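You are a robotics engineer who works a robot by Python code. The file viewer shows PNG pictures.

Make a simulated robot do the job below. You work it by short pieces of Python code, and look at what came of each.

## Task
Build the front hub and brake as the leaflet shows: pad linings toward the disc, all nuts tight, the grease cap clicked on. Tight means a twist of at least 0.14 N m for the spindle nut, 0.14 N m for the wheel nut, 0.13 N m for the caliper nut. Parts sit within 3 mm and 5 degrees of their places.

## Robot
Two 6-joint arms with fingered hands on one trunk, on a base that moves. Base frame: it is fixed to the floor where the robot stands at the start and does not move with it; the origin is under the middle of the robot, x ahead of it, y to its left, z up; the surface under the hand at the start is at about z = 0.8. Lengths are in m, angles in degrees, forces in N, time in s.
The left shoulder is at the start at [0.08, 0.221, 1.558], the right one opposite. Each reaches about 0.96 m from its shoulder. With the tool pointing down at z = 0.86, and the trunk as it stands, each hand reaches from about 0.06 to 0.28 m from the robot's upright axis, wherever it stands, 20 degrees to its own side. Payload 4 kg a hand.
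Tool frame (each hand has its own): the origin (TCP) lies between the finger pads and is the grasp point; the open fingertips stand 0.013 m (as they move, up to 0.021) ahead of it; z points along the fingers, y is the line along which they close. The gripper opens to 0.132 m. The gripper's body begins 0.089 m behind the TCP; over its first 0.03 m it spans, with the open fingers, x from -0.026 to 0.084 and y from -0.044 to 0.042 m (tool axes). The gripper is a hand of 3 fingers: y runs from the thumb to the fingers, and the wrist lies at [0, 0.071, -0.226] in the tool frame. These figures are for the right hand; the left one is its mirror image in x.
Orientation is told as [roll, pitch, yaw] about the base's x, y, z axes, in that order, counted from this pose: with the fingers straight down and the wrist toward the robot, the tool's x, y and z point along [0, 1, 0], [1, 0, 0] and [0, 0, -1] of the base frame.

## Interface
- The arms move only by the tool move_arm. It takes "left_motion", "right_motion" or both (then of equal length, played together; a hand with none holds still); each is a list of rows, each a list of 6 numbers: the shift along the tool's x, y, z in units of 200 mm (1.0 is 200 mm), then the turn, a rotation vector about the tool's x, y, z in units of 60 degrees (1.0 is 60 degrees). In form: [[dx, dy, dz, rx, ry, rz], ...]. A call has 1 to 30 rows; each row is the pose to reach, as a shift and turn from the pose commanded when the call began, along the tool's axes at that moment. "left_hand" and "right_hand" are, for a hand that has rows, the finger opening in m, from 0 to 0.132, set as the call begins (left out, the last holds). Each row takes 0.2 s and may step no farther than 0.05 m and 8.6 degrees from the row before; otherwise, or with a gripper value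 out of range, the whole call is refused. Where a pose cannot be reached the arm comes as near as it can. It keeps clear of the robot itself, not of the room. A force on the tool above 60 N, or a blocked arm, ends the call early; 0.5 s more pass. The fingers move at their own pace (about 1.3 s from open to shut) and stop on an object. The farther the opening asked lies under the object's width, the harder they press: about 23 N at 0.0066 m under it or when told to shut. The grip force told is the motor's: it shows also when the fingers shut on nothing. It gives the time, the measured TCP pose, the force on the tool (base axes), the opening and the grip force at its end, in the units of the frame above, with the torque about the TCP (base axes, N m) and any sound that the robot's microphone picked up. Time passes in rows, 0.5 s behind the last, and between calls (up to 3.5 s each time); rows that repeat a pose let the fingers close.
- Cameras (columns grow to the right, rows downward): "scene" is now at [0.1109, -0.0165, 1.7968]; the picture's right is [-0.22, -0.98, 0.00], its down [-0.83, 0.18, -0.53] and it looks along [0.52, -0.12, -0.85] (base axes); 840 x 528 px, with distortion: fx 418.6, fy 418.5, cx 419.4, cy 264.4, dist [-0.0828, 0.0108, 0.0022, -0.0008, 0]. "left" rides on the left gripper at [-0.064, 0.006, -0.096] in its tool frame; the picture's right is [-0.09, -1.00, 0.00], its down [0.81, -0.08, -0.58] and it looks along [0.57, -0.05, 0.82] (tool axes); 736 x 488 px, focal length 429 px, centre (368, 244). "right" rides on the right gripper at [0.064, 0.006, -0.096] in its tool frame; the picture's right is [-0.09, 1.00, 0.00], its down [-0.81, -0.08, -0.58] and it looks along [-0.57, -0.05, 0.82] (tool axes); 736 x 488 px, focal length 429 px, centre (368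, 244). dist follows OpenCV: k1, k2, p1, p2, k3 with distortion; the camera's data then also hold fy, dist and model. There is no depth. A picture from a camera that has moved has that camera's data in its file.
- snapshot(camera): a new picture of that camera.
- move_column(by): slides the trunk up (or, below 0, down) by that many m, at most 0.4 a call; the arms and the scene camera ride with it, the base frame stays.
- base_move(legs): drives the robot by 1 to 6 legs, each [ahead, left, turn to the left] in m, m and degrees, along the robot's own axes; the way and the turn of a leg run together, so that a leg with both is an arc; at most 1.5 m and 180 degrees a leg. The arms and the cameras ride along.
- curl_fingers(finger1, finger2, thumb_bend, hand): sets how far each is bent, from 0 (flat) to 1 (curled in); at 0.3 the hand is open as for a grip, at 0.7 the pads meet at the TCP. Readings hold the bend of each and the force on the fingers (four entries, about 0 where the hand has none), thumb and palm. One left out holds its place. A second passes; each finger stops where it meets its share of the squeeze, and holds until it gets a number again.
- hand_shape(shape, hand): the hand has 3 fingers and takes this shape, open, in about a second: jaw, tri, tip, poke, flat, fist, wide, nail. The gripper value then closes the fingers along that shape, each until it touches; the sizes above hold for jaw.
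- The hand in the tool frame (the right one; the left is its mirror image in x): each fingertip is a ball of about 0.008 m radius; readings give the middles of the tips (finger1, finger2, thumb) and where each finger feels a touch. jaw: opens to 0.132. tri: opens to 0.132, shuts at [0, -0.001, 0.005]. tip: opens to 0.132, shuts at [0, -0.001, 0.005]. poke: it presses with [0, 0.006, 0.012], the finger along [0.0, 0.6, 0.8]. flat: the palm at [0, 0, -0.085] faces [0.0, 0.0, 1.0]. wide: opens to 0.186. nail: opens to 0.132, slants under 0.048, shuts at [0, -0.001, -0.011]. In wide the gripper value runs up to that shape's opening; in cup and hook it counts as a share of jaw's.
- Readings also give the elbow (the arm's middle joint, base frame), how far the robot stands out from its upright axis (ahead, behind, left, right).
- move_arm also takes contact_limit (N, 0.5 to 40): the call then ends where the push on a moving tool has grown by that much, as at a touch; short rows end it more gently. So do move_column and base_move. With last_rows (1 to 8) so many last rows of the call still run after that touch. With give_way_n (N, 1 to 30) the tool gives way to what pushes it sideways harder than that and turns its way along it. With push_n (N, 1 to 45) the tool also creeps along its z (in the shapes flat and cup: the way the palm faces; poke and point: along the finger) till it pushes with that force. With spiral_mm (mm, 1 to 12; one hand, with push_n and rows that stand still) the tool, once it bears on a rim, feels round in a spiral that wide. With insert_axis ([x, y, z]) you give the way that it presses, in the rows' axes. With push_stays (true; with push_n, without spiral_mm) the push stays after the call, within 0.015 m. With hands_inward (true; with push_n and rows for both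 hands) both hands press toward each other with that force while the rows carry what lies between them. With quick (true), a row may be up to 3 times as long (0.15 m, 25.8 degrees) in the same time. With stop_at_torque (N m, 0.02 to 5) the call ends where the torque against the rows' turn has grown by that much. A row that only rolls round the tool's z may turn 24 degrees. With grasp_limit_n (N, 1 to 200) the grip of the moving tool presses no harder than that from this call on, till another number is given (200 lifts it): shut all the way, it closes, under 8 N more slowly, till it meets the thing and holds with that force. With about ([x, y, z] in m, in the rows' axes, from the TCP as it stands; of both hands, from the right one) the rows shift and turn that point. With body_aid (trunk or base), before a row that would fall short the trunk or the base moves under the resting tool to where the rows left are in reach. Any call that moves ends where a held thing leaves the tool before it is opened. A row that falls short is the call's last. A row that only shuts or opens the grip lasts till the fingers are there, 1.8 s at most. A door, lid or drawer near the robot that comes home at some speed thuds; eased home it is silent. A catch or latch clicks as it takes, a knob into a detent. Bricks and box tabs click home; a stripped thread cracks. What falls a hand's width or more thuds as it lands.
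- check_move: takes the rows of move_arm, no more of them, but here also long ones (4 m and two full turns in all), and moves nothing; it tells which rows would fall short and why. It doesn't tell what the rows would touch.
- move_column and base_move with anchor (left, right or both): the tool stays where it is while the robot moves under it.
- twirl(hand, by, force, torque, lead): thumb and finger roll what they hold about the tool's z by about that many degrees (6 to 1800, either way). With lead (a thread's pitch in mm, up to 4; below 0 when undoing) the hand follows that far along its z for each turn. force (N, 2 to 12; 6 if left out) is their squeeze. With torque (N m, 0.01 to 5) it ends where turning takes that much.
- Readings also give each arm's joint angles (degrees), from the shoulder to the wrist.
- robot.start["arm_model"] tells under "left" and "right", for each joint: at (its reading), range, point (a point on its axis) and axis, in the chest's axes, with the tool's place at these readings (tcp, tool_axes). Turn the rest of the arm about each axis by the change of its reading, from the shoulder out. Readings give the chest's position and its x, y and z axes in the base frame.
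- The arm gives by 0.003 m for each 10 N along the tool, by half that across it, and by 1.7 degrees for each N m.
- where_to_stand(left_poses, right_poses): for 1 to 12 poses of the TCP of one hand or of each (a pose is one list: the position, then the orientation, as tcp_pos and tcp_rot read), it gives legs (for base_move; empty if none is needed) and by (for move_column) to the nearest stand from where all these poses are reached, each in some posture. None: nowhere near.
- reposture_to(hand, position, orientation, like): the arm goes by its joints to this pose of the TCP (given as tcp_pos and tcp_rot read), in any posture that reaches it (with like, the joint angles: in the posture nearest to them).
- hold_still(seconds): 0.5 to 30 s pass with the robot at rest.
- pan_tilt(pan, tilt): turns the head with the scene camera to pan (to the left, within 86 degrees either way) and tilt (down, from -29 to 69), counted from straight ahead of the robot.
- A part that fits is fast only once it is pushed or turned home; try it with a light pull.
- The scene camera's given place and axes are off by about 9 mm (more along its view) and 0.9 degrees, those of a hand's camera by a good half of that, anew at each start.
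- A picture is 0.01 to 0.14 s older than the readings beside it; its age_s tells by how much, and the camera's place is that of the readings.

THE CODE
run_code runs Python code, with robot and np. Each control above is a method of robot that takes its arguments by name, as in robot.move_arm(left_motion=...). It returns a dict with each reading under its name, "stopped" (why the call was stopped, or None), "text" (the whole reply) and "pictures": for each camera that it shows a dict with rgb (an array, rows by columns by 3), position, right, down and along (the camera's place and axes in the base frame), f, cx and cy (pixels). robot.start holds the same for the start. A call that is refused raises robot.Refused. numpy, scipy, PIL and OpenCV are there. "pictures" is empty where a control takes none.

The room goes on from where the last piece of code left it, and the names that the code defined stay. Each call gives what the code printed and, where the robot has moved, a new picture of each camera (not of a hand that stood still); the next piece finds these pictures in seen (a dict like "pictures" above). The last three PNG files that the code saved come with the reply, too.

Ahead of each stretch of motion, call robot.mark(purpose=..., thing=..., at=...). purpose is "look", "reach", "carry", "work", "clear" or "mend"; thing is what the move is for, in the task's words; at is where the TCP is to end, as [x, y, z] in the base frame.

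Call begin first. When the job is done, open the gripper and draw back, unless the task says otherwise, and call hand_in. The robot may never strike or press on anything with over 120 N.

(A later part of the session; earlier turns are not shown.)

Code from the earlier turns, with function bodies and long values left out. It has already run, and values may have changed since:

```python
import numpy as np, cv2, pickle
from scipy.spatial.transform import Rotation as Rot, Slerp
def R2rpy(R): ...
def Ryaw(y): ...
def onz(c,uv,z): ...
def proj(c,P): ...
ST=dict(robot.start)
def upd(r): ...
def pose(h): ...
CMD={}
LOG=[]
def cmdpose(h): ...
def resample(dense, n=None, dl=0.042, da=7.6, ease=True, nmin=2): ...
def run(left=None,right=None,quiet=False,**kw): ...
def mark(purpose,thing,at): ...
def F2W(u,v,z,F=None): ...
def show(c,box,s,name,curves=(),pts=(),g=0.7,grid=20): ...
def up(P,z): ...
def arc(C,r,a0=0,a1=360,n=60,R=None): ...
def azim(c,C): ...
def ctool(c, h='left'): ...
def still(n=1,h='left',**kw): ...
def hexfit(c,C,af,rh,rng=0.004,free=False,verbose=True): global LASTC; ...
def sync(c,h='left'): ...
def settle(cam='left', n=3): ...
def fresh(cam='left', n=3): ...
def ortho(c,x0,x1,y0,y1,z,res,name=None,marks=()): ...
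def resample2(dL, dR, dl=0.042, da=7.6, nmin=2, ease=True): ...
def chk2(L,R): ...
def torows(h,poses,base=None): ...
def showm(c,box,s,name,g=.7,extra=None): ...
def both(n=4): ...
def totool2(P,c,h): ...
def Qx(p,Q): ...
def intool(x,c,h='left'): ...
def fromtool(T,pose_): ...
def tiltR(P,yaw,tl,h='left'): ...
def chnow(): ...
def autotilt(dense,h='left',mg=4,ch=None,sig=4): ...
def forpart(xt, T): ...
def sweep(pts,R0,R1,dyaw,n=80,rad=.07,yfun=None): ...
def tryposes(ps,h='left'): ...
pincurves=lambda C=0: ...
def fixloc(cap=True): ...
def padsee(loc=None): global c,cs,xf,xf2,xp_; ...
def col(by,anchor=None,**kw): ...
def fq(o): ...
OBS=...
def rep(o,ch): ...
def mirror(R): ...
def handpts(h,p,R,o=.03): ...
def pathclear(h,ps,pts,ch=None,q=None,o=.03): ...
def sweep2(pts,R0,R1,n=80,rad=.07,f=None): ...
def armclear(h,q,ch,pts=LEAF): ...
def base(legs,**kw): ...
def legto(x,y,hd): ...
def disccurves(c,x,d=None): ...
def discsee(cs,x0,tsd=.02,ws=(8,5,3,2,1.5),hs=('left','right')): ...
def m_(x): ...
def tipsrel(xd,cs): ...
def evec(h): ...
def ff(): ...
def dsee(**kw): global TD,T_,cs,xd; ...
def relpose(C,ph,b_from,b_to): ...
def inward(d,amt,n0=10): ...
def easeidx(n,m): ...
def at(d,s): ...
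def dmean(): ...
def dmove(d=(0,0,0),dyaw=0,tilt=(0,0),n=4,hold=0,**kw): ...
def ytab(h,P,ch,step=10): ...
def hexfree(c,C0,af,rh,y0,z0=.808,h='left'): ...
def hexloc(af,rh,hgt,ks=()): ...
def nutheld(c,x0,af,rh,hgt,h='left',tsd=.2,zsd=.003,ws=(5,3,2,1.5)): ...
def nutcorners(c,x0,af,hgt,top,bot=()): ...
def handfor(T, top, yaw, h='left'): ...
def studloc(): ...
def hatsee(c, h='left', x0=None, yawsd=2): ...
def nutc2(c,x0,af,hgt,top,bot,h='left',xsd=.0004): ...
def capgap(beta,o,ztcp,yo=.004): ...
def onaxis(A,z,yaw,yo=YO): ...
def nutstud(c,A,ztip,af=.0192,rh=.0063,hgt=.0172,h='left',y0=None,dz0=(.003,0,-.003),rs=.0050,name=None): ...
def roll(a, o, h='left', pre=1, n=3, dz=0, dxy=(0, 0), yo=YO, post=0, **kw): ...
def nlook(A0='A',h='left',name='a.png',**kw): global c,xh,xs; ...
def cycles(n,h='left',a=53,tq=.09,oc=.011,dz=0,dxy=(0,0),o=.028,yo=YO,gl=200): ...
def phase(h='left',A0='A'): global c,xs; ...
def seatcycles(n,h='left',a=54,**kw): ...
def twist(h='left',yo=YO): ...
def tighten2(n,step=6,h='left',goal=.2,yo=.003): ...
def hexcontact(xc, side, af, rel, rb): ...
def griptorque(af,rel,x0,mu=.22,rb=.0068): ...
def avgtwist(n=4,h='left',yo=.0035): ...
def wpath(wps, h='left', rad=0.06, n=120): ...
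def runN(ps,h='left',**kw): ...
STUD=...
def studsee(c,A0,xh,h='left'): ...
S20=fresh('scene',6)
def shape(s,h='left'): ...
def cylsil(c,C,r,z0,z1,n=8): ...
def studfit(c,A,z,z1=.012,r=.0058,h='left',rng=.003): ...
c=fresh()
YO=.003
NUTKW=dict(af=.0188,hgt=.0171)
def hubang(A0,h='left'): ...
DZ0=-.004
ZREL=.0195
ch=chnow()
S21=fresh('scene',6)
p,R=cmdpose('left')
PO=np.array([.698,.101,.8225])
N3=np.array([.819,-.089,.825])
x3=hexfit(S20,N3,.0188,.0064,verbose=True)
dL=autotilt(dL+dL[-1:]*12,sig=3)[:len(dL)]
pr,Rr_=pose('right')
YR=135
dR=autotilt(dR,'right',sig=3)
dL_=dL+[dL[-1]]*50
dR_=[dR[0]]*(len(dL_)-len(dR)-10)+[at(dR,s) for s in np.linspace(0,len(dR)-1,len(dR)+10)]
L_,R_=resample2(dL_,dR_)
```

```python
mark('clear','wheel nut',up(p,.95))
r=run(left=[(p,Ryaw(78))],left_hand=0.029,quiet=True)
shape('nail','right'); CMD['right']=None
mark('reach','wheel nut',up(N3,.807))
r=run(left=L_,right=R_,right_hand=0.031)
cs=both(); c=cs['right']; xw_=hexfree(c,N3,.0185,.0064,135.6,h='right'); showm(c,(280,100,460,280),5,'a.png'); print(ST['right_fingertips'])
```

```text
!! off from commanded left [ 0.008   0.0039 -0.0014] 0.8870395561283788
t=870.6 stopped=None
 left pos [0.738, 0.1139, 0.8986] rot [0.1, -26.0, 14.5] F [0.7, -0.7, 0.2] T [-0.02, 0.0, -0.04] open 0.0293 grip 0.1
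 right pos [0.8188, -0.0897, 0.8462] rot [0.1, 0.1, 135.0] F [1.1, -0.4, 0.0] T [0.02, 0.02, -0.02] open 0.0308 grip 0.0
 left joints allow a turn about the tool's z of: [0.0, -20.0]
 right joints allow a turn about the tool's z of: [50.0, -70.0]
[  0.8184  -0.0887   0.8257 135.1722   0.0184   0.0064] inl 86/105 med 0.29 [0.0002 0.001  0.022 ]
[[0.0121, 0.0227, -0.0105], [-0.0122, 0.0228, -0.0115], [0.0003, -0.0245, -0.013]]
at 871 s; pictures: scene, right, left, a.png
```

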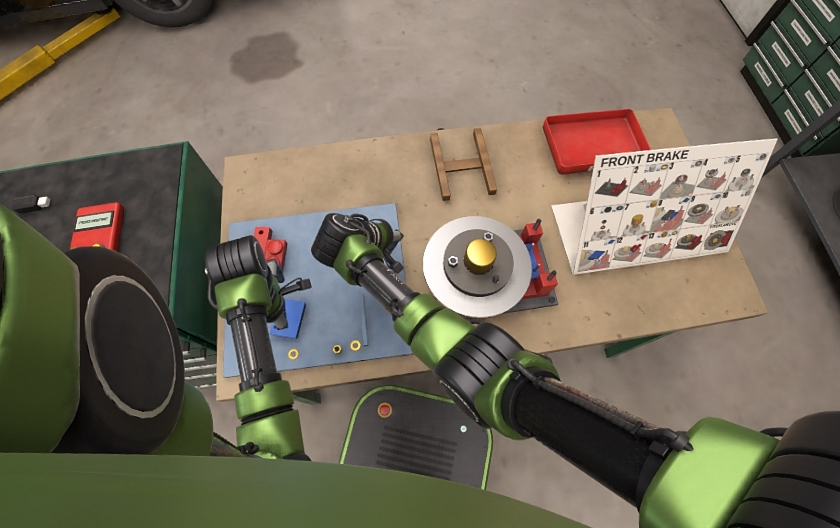

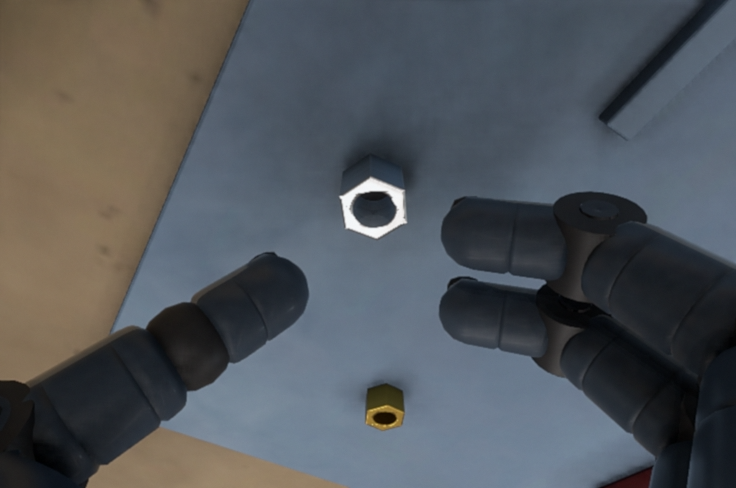

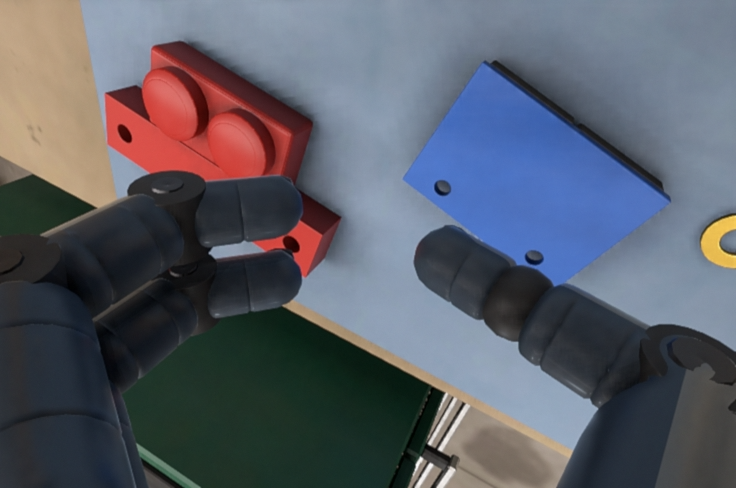

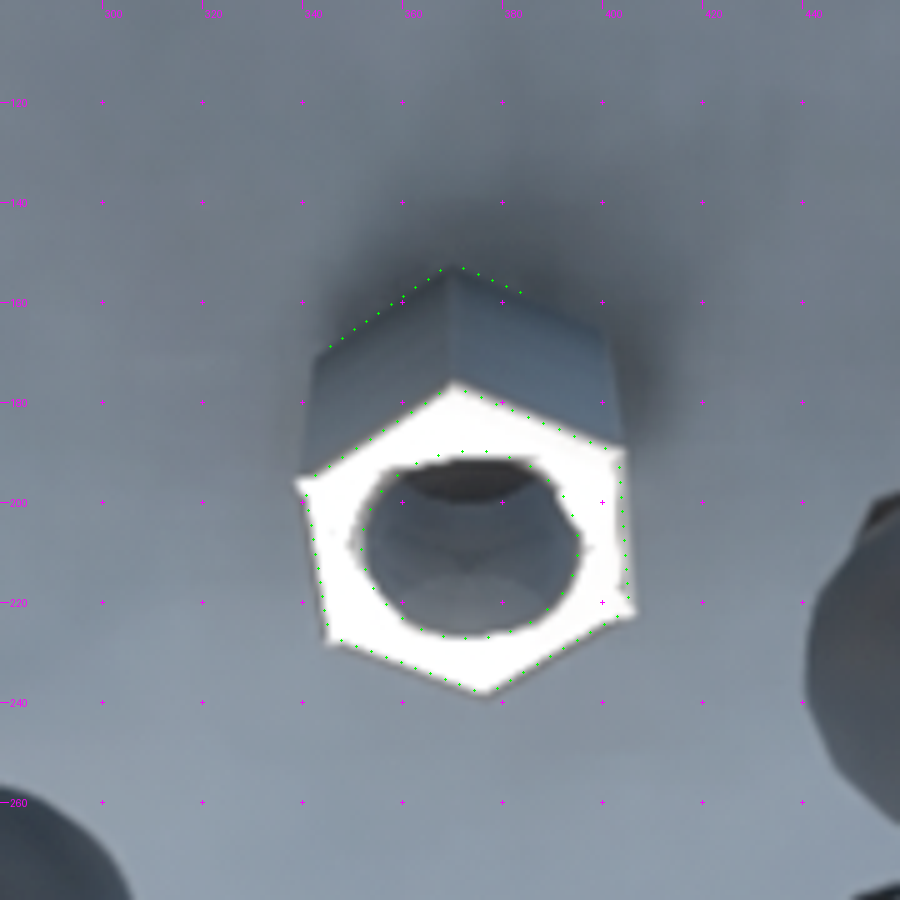

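```python
import inspect
settle('right'); c=fresh('right'); cs['right']=c
print(pose('right')[0],R2rpy(pose('right')[1]), cmdpose('right')[0], ctool(c,'right')[0],R2rpy(ctool(c,'right')[1]))
print(xw_)
xw2=hexfree(c,xw_[:3],.0188,.0063,xw_[3],h='right')
from PIL import Image
Image.fromarray(c['rgb']).save('r.png')
print(NUTKW,ZREL,DZ0,YO,STUD)
```

```text
[ 0.8188 -0.0897  0.8462] [  0.1   0.1 135. ] [ 0.819 -0.089  0.845] [ 0.8192 -0.0892  0.8477] [ -0.0189   0.0254 134.7505]
[  0.8184  -0.0887   0.8257 135.1722   0.0184   0.0064]
[  0.8184  -0.0887   0.8258 135.153    0.0184   0.0064] inl 87/105 med 0.27 [0.0003 0.001  0.022 ]
{'af': 0.0188, 'hgt': 0.0171} 0.0195 -0.004 0.003 {'A': array([ 0.7969, -0.2543,  0.892 ]), 'B': array([ 0.8564, -0.3309,  0.892 ]), 'C': array([ 0.7603, -0.3442,  0.892 ])}
at 871 s; pictures: r.png
```

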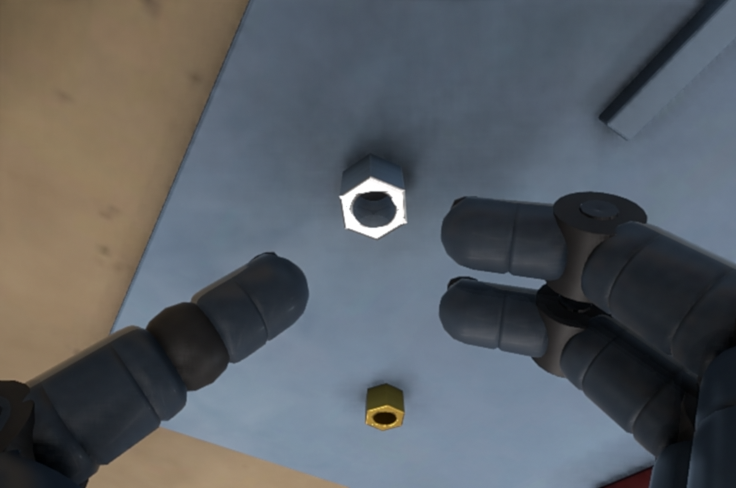

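```python
sync(c,'right'); p,R=cmdpose('right')
Rg=Ryaw(xw2[3]); P=np.r_[xw2[:2],.8115]-Rg@np.array([0,.002,0])
mark('reach','wheel nut',P)
r=run(right=[(p+(P-p)*s,Rg) for s in(.3,.65,.9,1)])
r=still(3,h='right',push_n=3)
```

```text
t=871.7 stopped=None
 right pos [0.82, -0.09, 0.8113] rot [0.2, 0.0, 135.4] F [0.0, -0.3, 0.5] T [-0.02, 0.04, 0.01] open 0.0308 grip 0.0
 right joints allow a turn about the tool's z of: [20.0, -70.0]
t=872.6 stopped=None
 right pos [0.8207, -0.089, 0.8071] rot [0.2, 0.1, 135.5] F [-0.4, -0.3, 0.3] T [-0.03, 0.03, -0.02] open 0.0308 grip 0.0
 left_mean force: [0.11, 0.01, 0.34]
 right_mean force: [0.13, 0.07, 0.13]
 right joints allow a turn about the tool's z of: [20.0, -70.0]
at 873 s; pictures: scene, right
```

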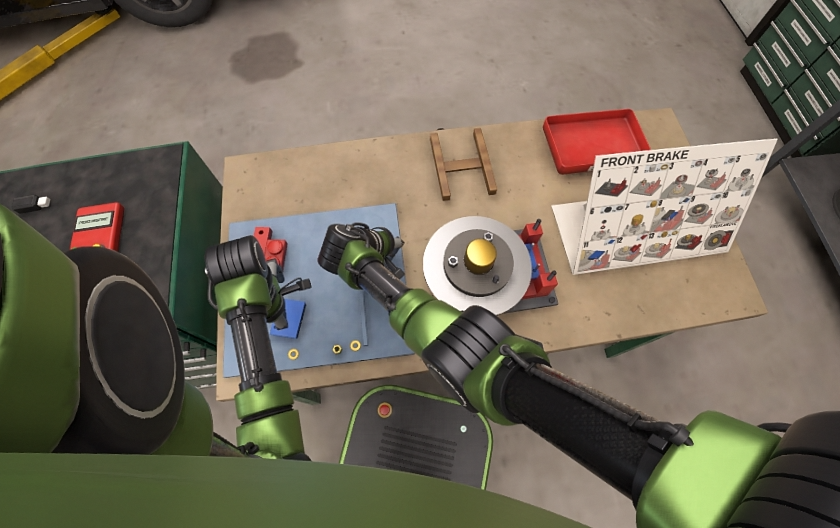

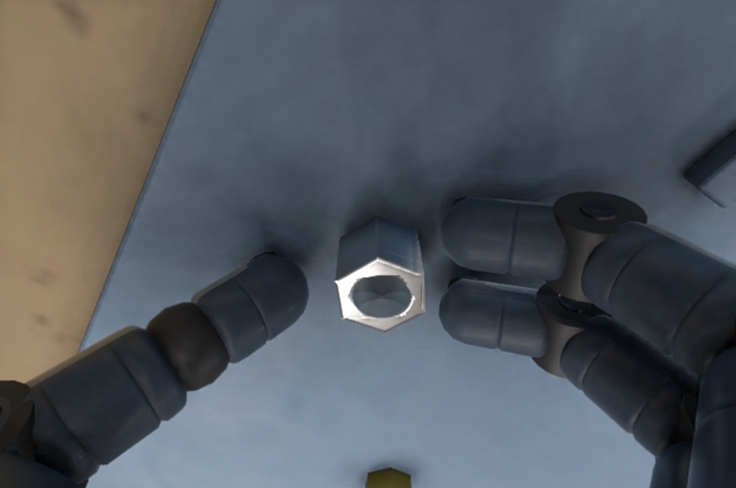

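```python
CMD['right']=None
mark('work','wheel nut',pose('right')[0])
r=run(right=[cmdpose('right')]*5,right_hand=0,grasp_limit_n=5,push_n=3)
print(r.get('right_touch'))
```

```text
t=875.2 stopped=None
 right pos [0.8199, -0.0906, 0.8059] rot [0.1, 0.0, 135.5] F [1.0, -0.5, 1.5] T [0.01, 0.02, 0.0] open 0.0127 grip 5.1
 left_mean force: [-0.13, -0.03, 0.27]
 right_mean force: [-0.19, -0.62, 2.95]
 right_touch: [[0.0067, 0.0096, -0.0069], [-0.0055, 0.0082, -0.0069], [-0.0001, -0.008, -0.0127]]
 right joints allow a turn about the tool's z of: [10.0, -70.0]
[[0.0067, 0.0096, -0.0069], [-0.0055, 0.0082, -0.0069], [-0.0001, -0.008, -0.0127]]
at 875 s; pictures: scene, right
```

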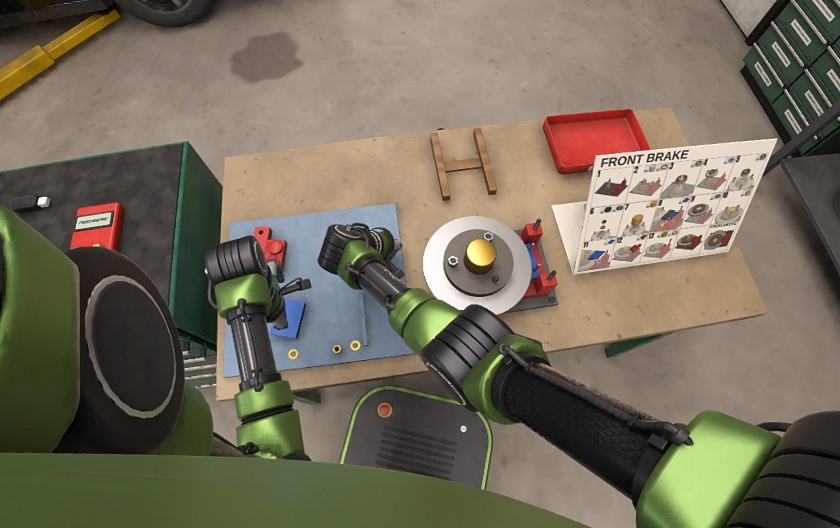

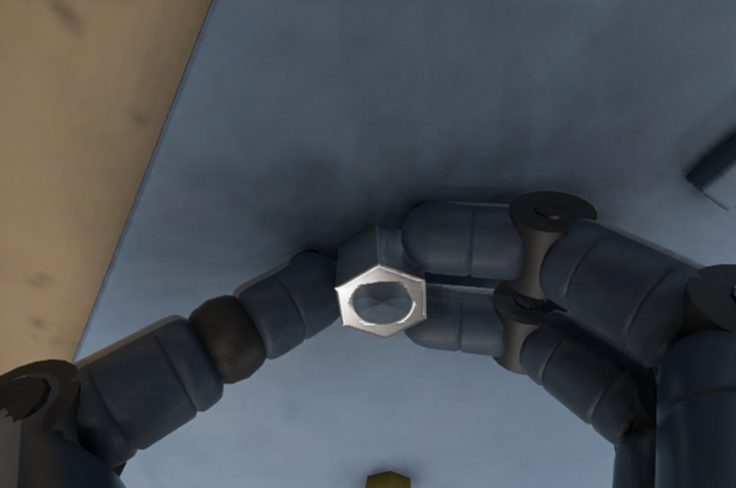

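```python
CMD['right']=None; p,R=cmdpose('right')
mark('carry','wheel nut',up(STUD['C'],.921))
r=run(right=[(p+np.array([0,0,d]),R) for d in(.008,.016,.024,.034,.046)])
settle('right'); c=fresh('right'); cs['right']=c
p,R=ctool(c,'right')
xn=nutheld(c,np.r_[p+R@np.array([0,.002,-.0185]),0,0,135.2],.0188,.0063,.0171,h='right')
```

```text
t=876.8 stopped=None
 right pos [0.8192, -0.0882, 0.8505] rot [0.2, 0.0, 135.5] F [0.6, 0.5, -0.8] T [-0.01, -0.03, 0.01] open 0.0116 grip 4.1
 right_touch: [[0.0058, 0.0103, -0.0084], [-0.0062, 0.0086, -0.0088], [0.001, -0.0085, -0.0124]]
 right joints allow a turn about the tool's z of: [50.0, -70.0]
nut [ 0.819  -0.0868  0.8701] [-1.4982 -1.4083] 135.0 inl 84/105 med 0.21 top in tool [ 0.0004  0.003  -0.0186] lean x,y [0.1 2. ] yaw rel -0.4
at 877 s; pictures: scene, right
```

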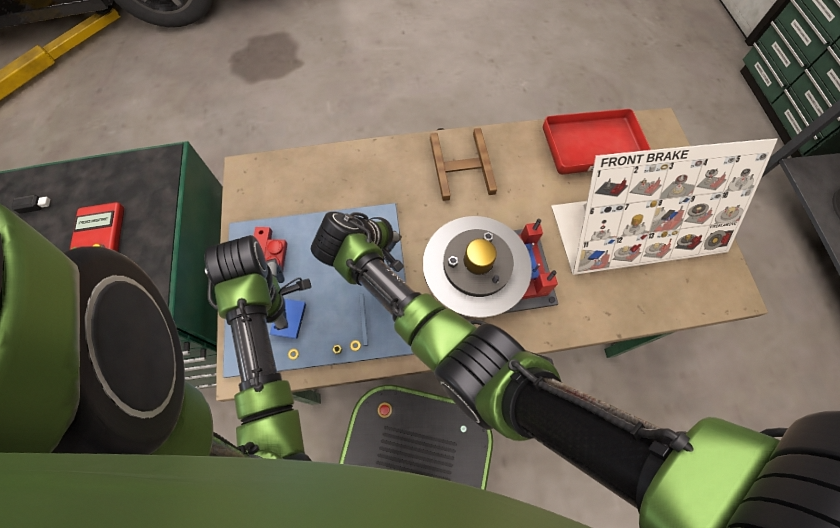

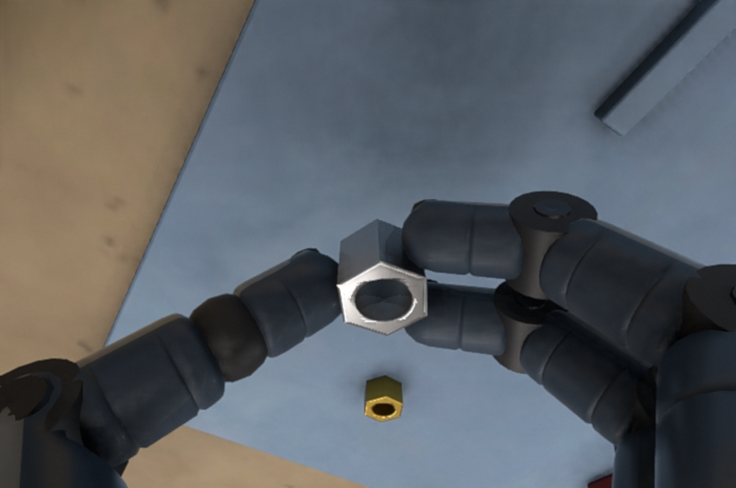

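```python
Tn=intool(xn,c,'right'); sync(c,'right')
Cn=np.array([.7598,-.3438,.9396])
P,Rg=handfor(Tn,Cn,133,'right'); print(P,R2rpy(Rg))
p,R=cmdpose('right')
pts=[p,np.array([.80,-.13,.925]),np.array([.752,-.25,.955]),P+np.array([-.004,.004,.035]),P]
dn=sweep2(pts,R,Rg); ps=resample(dn) if 'resample' in globals() else None
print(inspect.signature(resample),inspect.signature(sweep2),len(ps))
print(np.round([q[0] for q in ps],3))
print(tryposes(ps,'right'))
```

```text
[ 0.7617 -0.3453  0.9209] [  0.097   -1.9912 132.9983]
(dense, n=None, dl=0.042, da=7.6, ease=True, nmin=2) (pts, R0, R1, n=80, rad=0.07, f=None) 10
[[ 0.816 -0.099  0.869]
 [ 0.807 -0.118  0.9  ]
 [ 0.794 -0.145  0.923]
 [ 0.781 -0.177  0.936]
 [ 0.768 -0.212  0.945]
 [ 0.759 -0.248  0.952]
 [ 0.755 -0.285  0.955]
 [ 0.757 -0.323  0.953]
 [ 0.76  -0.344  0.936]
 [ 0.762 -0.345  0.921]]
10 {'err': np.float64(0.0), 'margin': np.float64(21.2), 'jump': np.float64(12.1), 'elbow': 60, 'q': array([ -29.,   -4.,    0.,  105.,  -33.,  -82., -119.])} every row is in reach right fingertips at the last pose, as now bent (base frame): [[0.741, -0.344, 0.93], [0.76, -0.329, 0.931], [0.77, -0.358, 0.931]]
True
at 877 s; pictures: scene
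```

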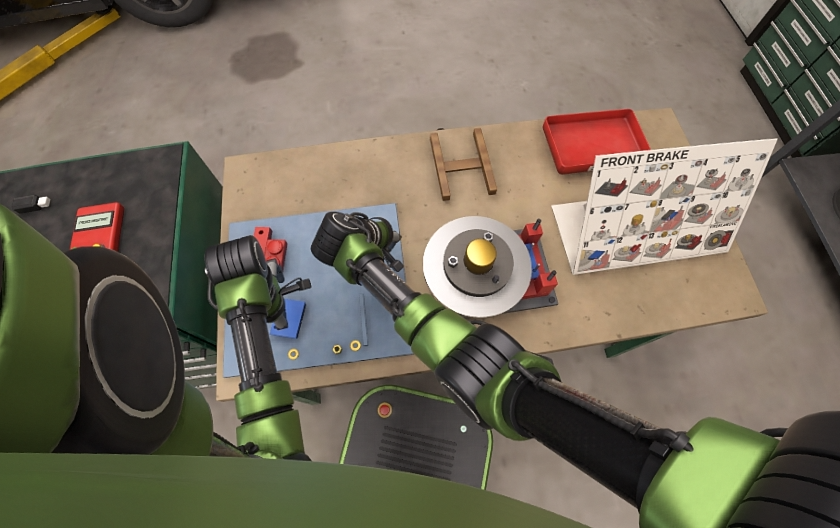

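```python
ps=resample(dn,dl=.032)
mark('carry','wheel nut',P)
r=run(right=ps)
settle('right'); c=fresh('right'); cs['right']=c
p,R=ctool(c,'right')
xn=nutheld(c,np.r_[fromtool(Tn,(p,R))[:3],0,0,133],.0188,.0063,.0171,h='right')
xs_,pl=studfit(c,Cn,.892,h='right')
xh_=hatsee(c,'right')
show(c,(250,130,520,380),3,'s.png',pl)
```

```text
t=879.7 stopped=None
 right pos [0.7614, -0.3466, 0.9201] rot [0.0, -2.0, 133.2] F [0.5, -0.3, 0.2] T [-0.01, 0.01, 0.02] open 0.0113 grip 3.3
 right_touch: [[0.0061, 0.0102, -0.0078], [-0.0059, 0.0096, -0.0075], [0.0005, -0.0073, -0.0121]]
 right joints allow a turn about the tool's z of: [50.0, -40.0]
nut [ 0.7592 -0.346   0.939 ] [ 0.2661 -0.5252] 132.3 inl 83/105 med 0.22 top in tool [ 0.0003  0.0028 -0.0182] lean x,y [0.5 2.2] yaw rel -0.8
stud [ 0.7585 -0.3423  0.0059] inl 12/21 med 0.40
hat [ 0.8049 -0.3085  0.8921] inl 50/91 med 0.59
at 880 s; pictures: scene, right, s.png
```

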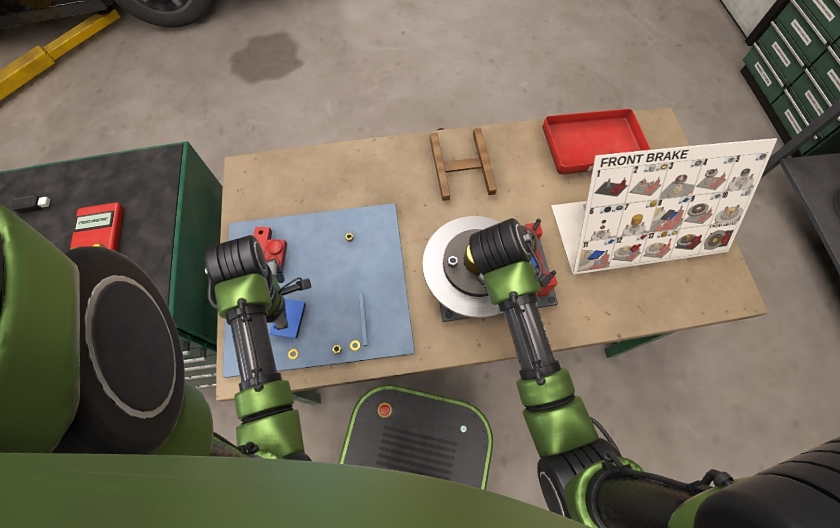

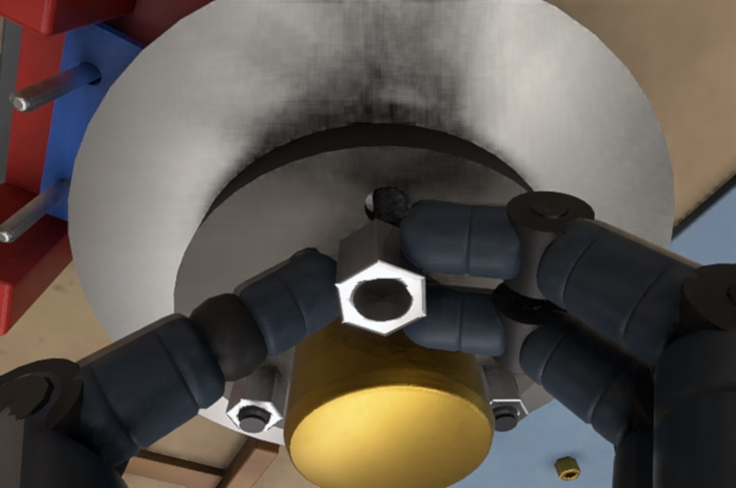

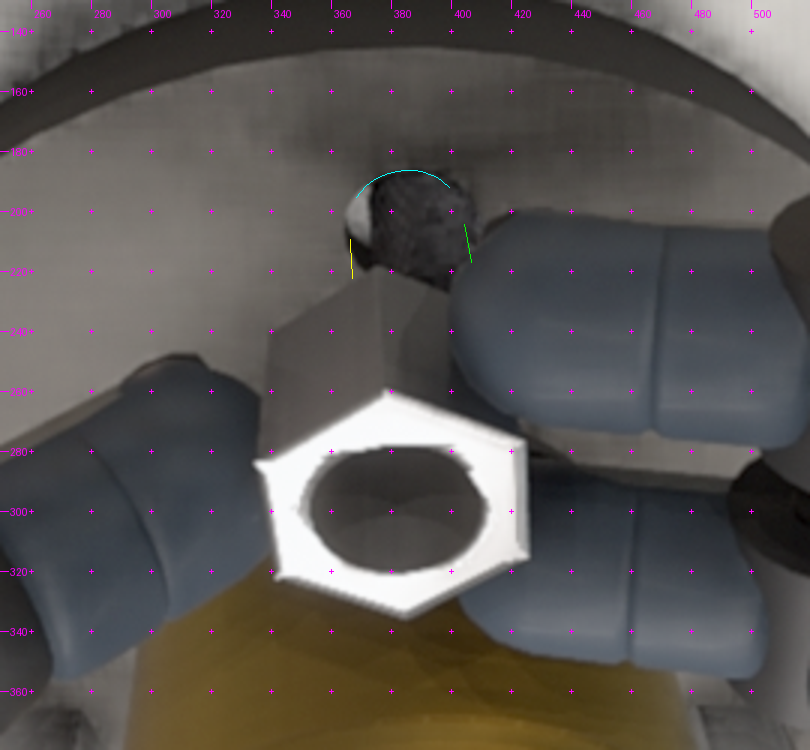

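```python
c=fresh('right',6); cs['right']=c
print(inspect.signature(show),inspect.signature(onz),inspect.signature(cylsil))
im=np.asarray(c['rgb']).astype(float)[175:240,350:430]
im=np.clip((im/130)**.8*255,0,255).astype('uint8')
import cv2
I=cv2.resize(im,None,fx=10,fy=10,interpolation=cv2.INTER_CUBIC)
for u in range(350,430,10): cv2.putText(I,str(u),((u-350)*10+5,12),0,.4,(255,0,255)); cv2.line(I,((u-350)*10+5,14),((u-350)*10+5,24),(255,0,255))
for v in range(180,240,10): cv2.putText(I,str(v),(0,(v-175)*10+5),0,.4,(255,0,255))
Image.fromarray(I).save('s.png')
```

```text
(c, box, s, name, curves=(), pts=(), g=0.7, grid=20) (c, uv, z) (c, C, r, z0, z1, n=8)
at 880 s; pictures: s.png
```

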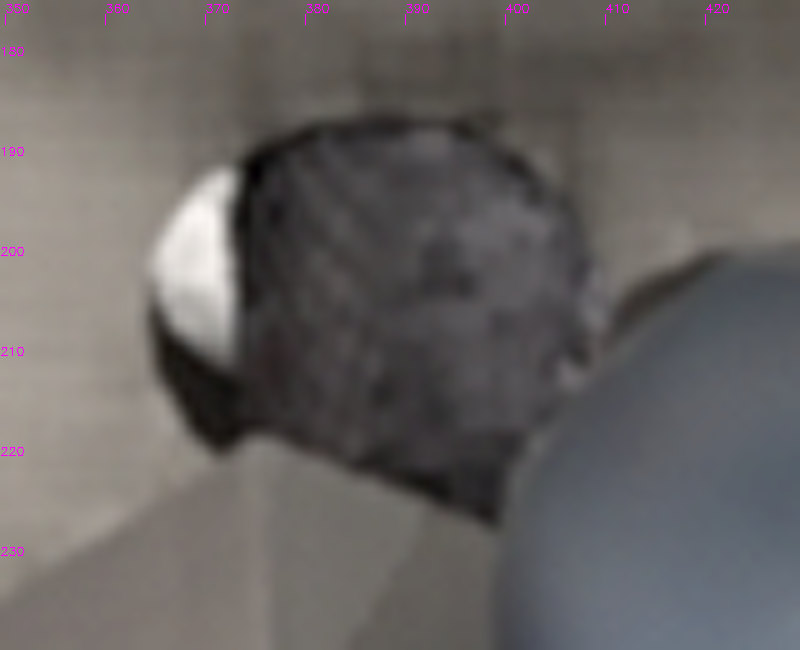

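```python
for uv in[(387.3,204),(390.5,204),(373,204),(408,204),(364.5,204),(410,204),(387,186.5)]:
    print(uv,onz(c,np.array(uv),.892))
Sx=np.ravel(onz(c,np.array((390.3,204)),.892))
d=Sx[:2]-xh_[:2]; print(np.hypot(*d),np.degrees(np.arctan2(d[1],d[0]))+142.15)
print(totool2(Sx,c,'right'), totool2(xn[:3],c,'right'), xn)
```

```text
(387.3, 204) [ 0.7584 -0.3412  0.892 ]
(390.5, 204) [ 0.7578 -0.3404  0.892 ]
(373, 204) [ 0.7611 -0.3449  0.892 ]
(408, 204) [ 0.7545 -0.336   0.892 ]
(364.5, 204) [ 0.7627 -0.347   0.892 ]
(410, 204) [ 0.7542 -0.3355  0.892 ]
(387, 186.5) [ 0.7537 -0.3452  0.892 ]
0.05692465448575041 -3.670236691055919
[-0.0025  0.0061  0.029 ] [ 0.0003  0.0028 -0.0182] [  0.7592  -0.346    0.939    0.0046  -0.0092 132.3066]
at 880 s; pictures: none, as the robot has not moved
```

```python
Tn=intool(xn,c,'right'); sync(c,'right')
Cn=np.r_[Sx[:2],.9345]; P,Rg=handfor(Tn,Cn,133,'right'); p,R=cmdpose('right')
mark('carry','wheel nut',P)
r=run(right=[(p+(P-p)*s,Rg) for s in(.4,.8,1,1)])
settle('right'); c=fresh('right',5); cs['right']=c
p,R=ctool(c,'right')
xn=nutheld(c,np.r_[fromtool(Tn,(p,R))[:3],0,0,133],.0188,.0063,.0171,h='right')
def zoom(c,box,s=10,mx=130,name='s.png',curves=()):
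    u0,v0,u1,v1=box
    im=np.asarray(c['rgb']).astype(float)[v0:v1,u0:u1]; im=np.clip((im/mx)**.8*255,0,255).astype('uint8')
    I=cv2.resize(im,None,fx=s,fy=s,interpolation=cv2.INTER_CUBIC)
    for u in range((u0+9)//10*10,u1,10): cv2.putText(I,str(u),(int((u-u0+.5)*s),12),0,.4,(255,0,255)); cv2.line(I,(int((u-u0+.5)*s),14),(int((u-u0+.5)*s),24),(255,0,255))
    for v in range((v0+9)//10*10,v1,10): cv2.putText(I,str(v),(0,int((v-v0+.5)*s)),0,.4,(255,0,255))
    for P in curves:
        for q in np.atleast_2d(proj(c,P)): cv2.circle(I,(int((q[0]-u0+.5)*s),int((q[1]-v0+.5)*s)),1,(0,255,0),-1)
    Image.fromarray(I).save(name)
zoom(c,(335,175,435,255),8,curves=[arc(up(xn[:3],.892),.0055,n=40)])
```

```text
t=881.0 stopped=None
 right pos [0.7586, -0.3415, 0.9155] rot [0.7, -2.0, 133.3] F [0.1, 0.2, -0.5] T [0.05, -0.01, 0.0] open 0.0113 grip 3.5
 right_touch: [[0.0058, 0.0095, -0.0078], [-0.0058, 0.0089, -0.0067], [-0.0006, -0.0074, -0.0113]]
 right joints allow a turn about the tool's z of: [50.0, -40.0]
nut [ 0.7588 -0.3414  0.9349] [-0.3337 -0.1307] 132.3 inl 80/105 med 0.20 top in tool [ 0.0004  0.0028 -0.0183] lean x,y [0.5 2.3] yaw rel -0.7
at 881 s; pictures: scene, right, s.png
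```

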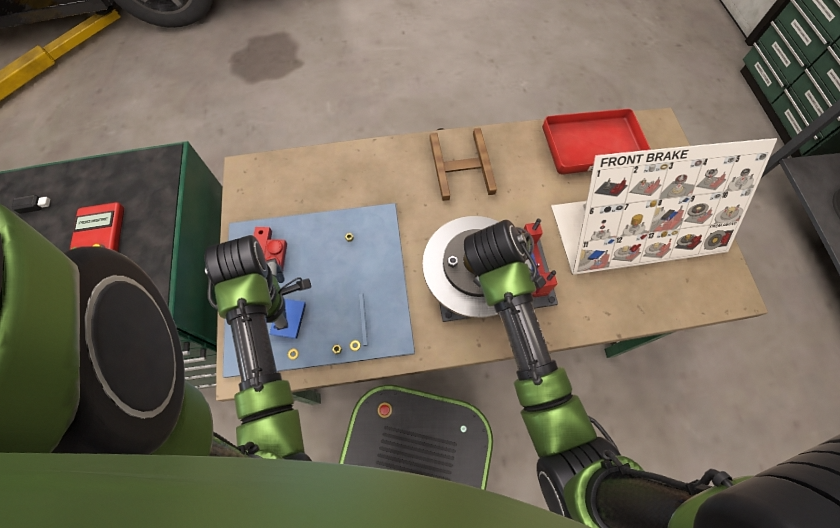

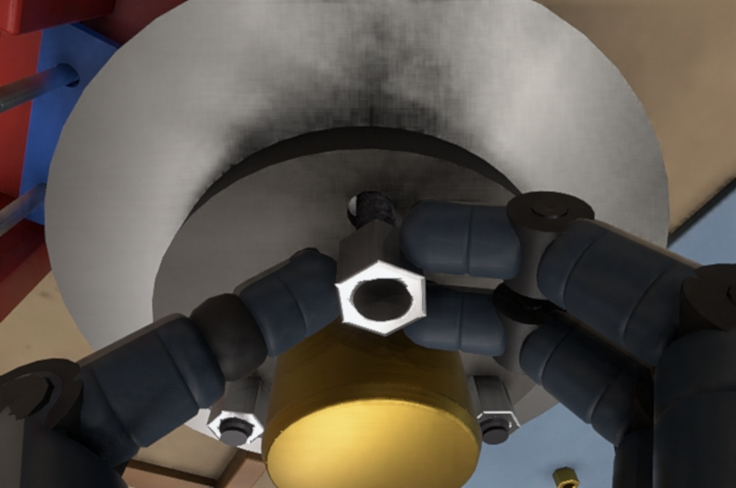

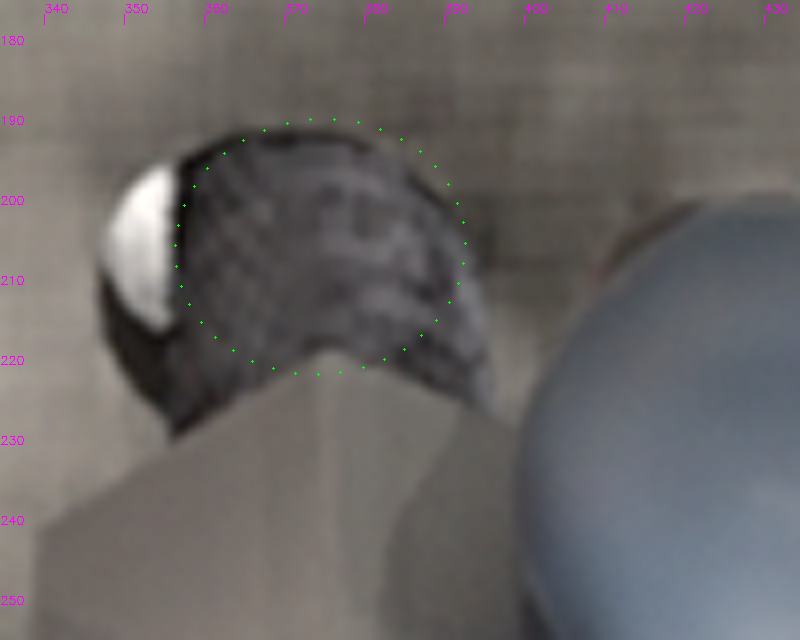

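```python
p,R=cmdpose('right'); d=R@np.array([-.0012,.0003,0]); d[2]=0
mark('carry','wheel nut',p+d+np.array([0,0,-.02]))
ps=[(p+d+np.array([0,0,-z]),R) for z in(.001,.003,.006,.009,.012,.015,.018,.021)]
r=run(right=ps,contact_limit=2.5)
settle('right'); c=fresh('right',3); cs['right']=c
p,R=ctool(c,'right')
xn=nutheld(c,np.r_[fromtool(Tn,(p,R))[:3],0,0,133],.0188,.0063,.0171,h='right')
```

```text
t=883.3 stopped=stopped in row 8 (right hand): the force on the tool changed by as much as was asked; the commanded pose now lies on the row's line, as far along as the tool got
 right pos [0.7599, -0.3417, 0.8958] rot [0.7, -2.1, 133.2] F [-0.2, 0.1, -1.0] T [0.03, 0.03, -0.02] open 0.0121 grip 4.5
 right_touch: [[0.0053, 0.0095, -0.0067], [-0.0058, 0.0085, -0.0067], [-0.0003, -0.0087, -0.0117]]
 right joints allow a turn about the tool's z of: [60.0, -40.0]
 stopped in row 8 (right hand): the force on the tool changed by as much as was asked; the commanded pose now lies on the row's line, as far along as the tool got
nut [ 0.7577 -0.3387  0.9155] [-1.2947 -0.5085] 132.3 inl 77/104 med 0.25 top in tool [ 0.0002  0.0031 -0.0187] lean x,y [0.  3.4] yaw rel -0.7
at 883 s; pictures: scene, right
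```

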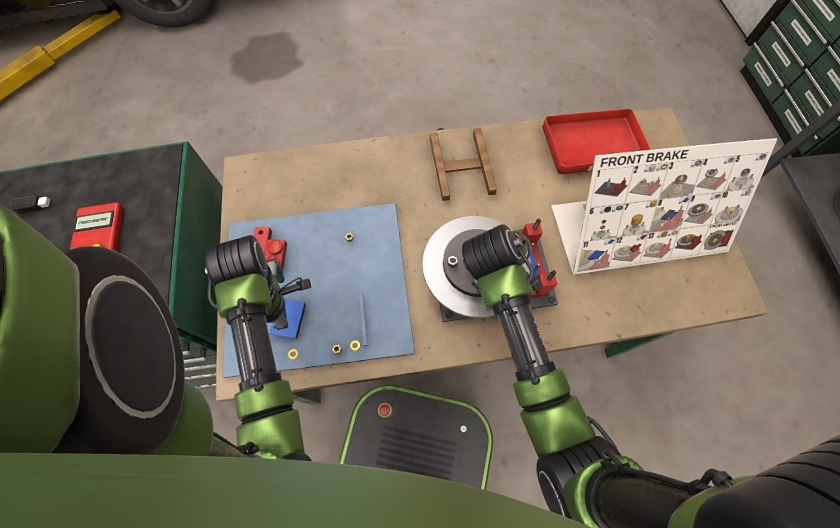

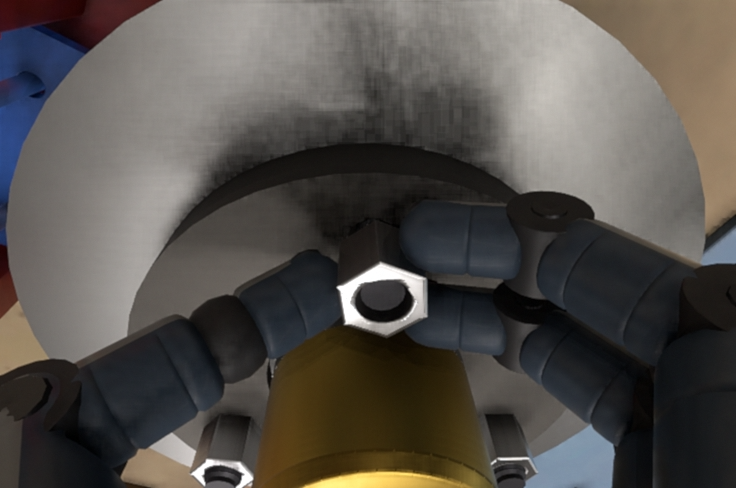

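```python
xh_=hatsee(c,'right'); xs=nutstud(c,xn[:3],.9135,h='right',dz0=(.002,),**NUTKW); hubang('C','right')
az=azim(c,xh_[:3]); 
show(c,(0,0,736,488),1.5,'s.png',[arc(xh_[:3],.076,n=90),arc(xh_[:3]+[0,0,-.02],.1204,n=120),arc(xh_[:3]+[0,0,.0485],.0295,n=40)]+[arc(xh_[:3]+[.056*np.cos(np.radians(a)),.056*np.sin(np.radians(a)),.0215],.005,n=20) for a in(97.85,-22.15,-142.15)])
print(ctool(c,'right')[0],pose('right')[0])
```

```text
hat [ 0.8055 -0.3075  0.89  ] inl 46/62 med 0.30
nut top - stud tip 0.0025 flat 12.9 (rel -0.1) top in tool [ 0.0007  0.0031 -0.0192] inl 68/95 med 0.41
hat [ 0.8055 -0.3075  0.89  ] inl 46/62 med 0.30
  stud at r 0.0575, hub turned by -4.7
[ 0.7594 -0.3404  0.8967] [ 0.7599 -0.3417  0.8958]
at 883 s; pictures: s.png
```

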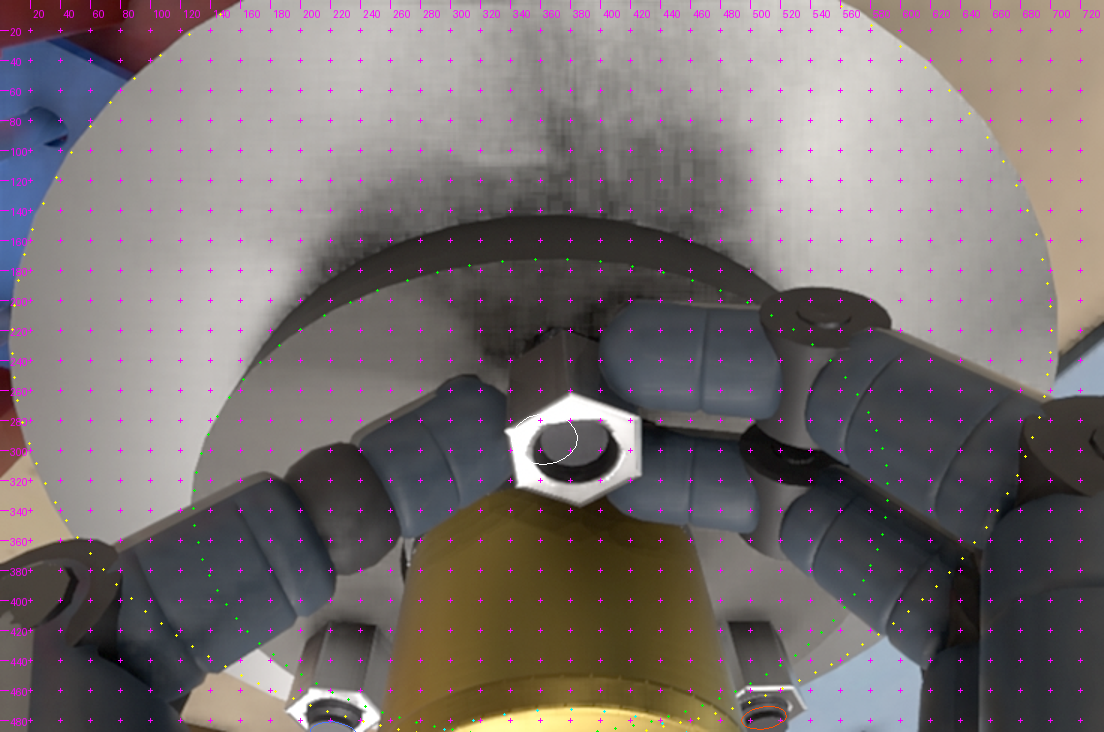

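```python
from scipy.optimize import least_squares
def hubtri(c,uvs,z=.9135):
    def res(x):
        o=[]
        for k,uv in uvs.items():
            a=np.radians({'A':97.85,'B':-22.15,'C':-142.15}[k]+x[3]); o+=list(np.ravel(proj(c,np.array([x[0]+.056*np.cos(a),x[1]+.056*np.sin(a),x[2]])))-uv)
        return o+[(x[2]-z)/.001]
    s=least_squares(res,[.8045,-.3098,z,0],x_scale=[.001,.001,.001,1]); print(s.x,np.round(s.fun,1)); return s.x
zoom(c,(180,430,300,488),7,mx=255,name='a.png'); zoom(c,(460,430,560,488),8,mx=255,name='b.png'); zoom(c,(330,255,440,345),7,mx=255,name='s.png')
hubtri(c,{'A':(510.5,478),'B':(222,479),'C':(381.5,295)})
```

```text
[ 0.805  -0.3054  0.9103 -2.6435] [-2.5  1.3  1.9  3.8  0.4 -3.1 -3.2]
at 883 s; pictures: a.png, b.png, s.png
```

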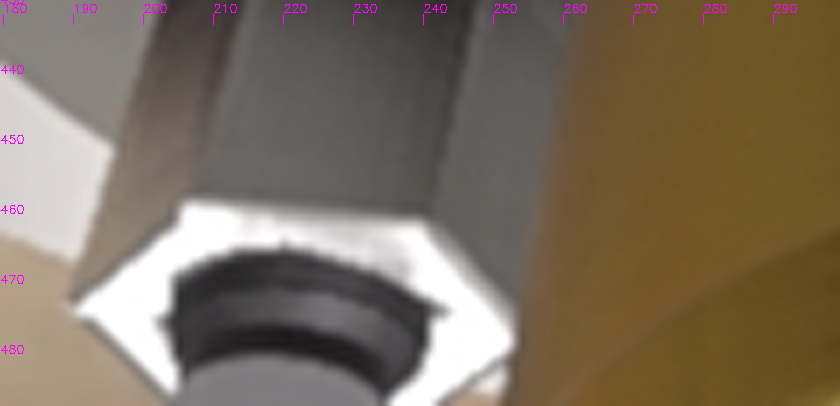

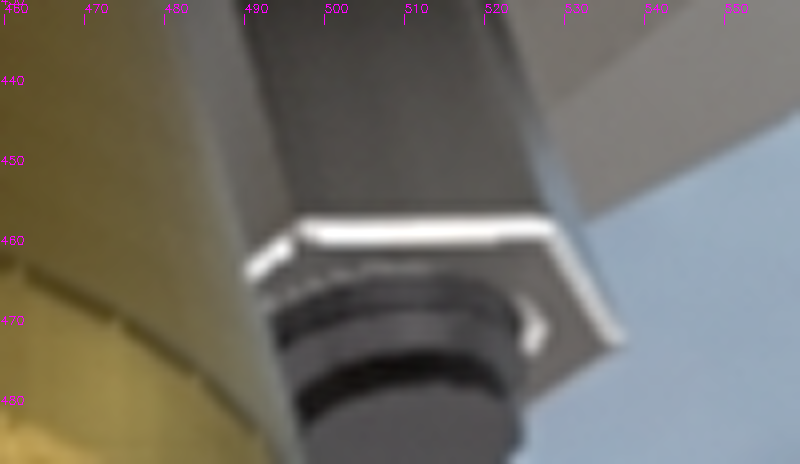

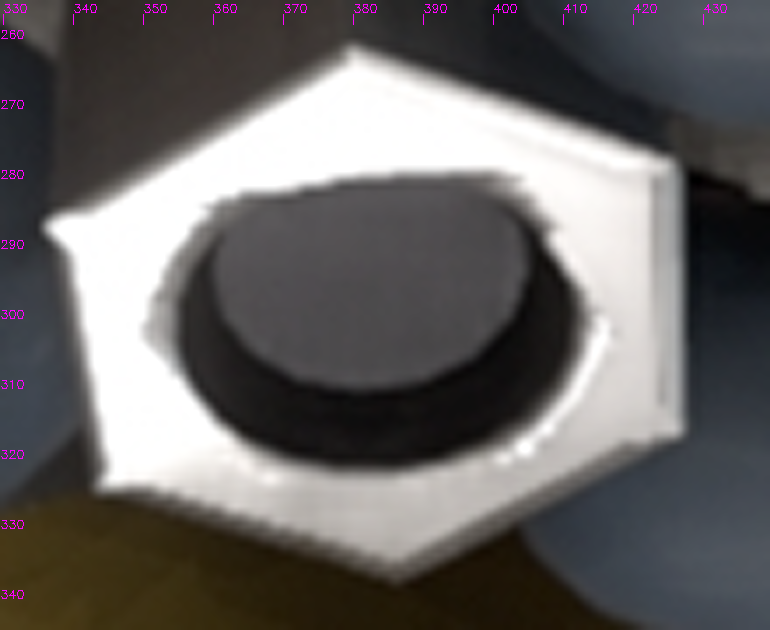

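```python
x3=hubtri(c,{'A':(513,487),'B':(220,489),'C':(382.5,293)})
sync(c,'right'); A=xn[:3].copy(); A[:2]=(xs[:2]+xn[:2])/2; p,R=cmdpose('right')
mark('work','wheel nut',p)
ps=[]
for a in(-8,-16,-24):
    Q=Rot.from_euler('z',a,degrees=True).as_matrix(); ps.append((A+Q@(p-A),Q@R))
r=run(right=ps)
p1,R1=cmdpose('right')
ps=[]
for k,yw in enumerate((109,127,145,163)):
    P,Rg=onaxis(A,.898,yw); ps.append((P,Rg))
print(np.round([q[0] for q in ps],4),p1,R2rpy(R1))
```

```text
[ 0.8029 -0.3071  0.9139 -2.5831] [-0.2 -1.2 -0.3  0.8  0.3  0.2  0.4]
t=884.4 stopped=None
 right pos [0.7589, -0.3403, 0.8973] rot [0.5, -2.2, 109.1] F [1.7, -1.6, -0.8] T [0.0, 0.02, 0.0] open 0.0112 grip 4.8
 right_touch: [[0.0057, 0.0094, -0.0092], [-0.0056, 0.0088, -0.0064], [-0.0003, -0.0079, -0.0116]]
 right joints allow a turn about the tool's z of: [30.0, -70.0]
[[ 0.7589 -0.3426  0.898 ]
 [ 0.76   -0.342   0.898 ]
 [ 0.7608 -0.3411  0.898 ]
 [ 0.7614 -0.34    0.898 ]] [ 0.7586 -0.341   0.8967] [  0.5534  -2.0891 109.0304]
at 884 s; pictures: scene, right
```

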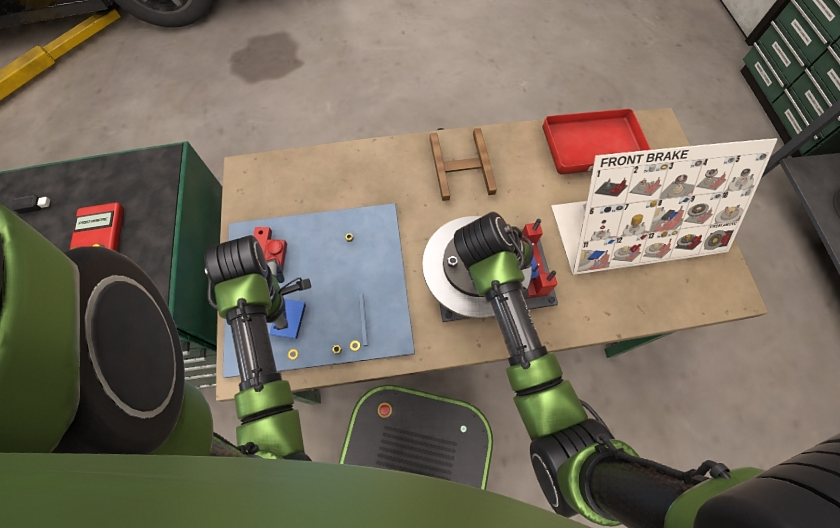

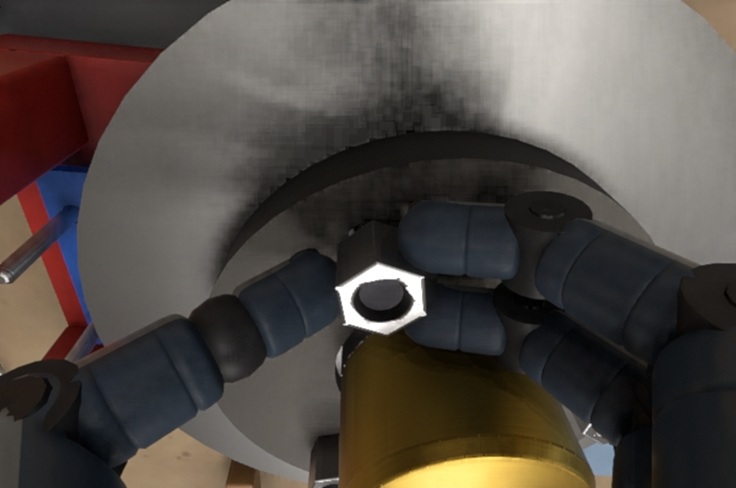

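```python
def rollto(A,z,yaw0,yaw1,o,h,n=3,yo=YO,**kw):
    # first row: straighten onto the axis A; then rolls about it
    p,R=cmdpose(h); a0=p+R@np.array([0,yo,0]); sh=R.T@(up(A,z)-a0)/.2
    rows=[]
    for k in range(n+1):
        Rk=Ryaw(yaw0+(yaw1-yaw0)*k/n); rows.append([float(v) for v in np.r_[sh,np.degrees(Rot.from_matrix(R.T@Rk).as_rotvec())/60]])
    if o is not None: kw[h+'_hand']=o
    r=robot.move_arm(**{h+'_motion':rows},about=[0,yo,0],**kw); upd(r); LOG.append(r)
    CMD[h]=None if r['stopped'] else onaxis(A,z,yaw1,yo)
    print('t=%.1f'%r['time'],r[h+'_tcp_pos'],r[h+'_tcp_rot'],r[h+'_force'],r[h+'_opening'],r['stopped']); return r
r=rollto(A,.898,109,163,.027,'right')
r=roll(55,.010,'right',pre=1,grasp_limit_n=200,stop_at_torque=.09)
ZREL=.0155; DZ0=.0025
f=phase('right')
```

```text
t=885.8 [0.7605, -0.3388, 0.8981] [0.1, -0.2, 162.8] [-0.2, 0.6, -0.5] 0.0274 None
t=887.7 [0.7596, -0.3413, 0.8976] yaw 107.9 F [4.1, 1.5, -1.0] Tz 0.047 o 0.0143 g 13.5  
nut top - stud tip 0.0021 flat 59.2 (rel 11.4) top in tool [ 0.0007  0.0021 -0.0176] inl 77/94 med 0.28
at 888 s; pictures: scene
```

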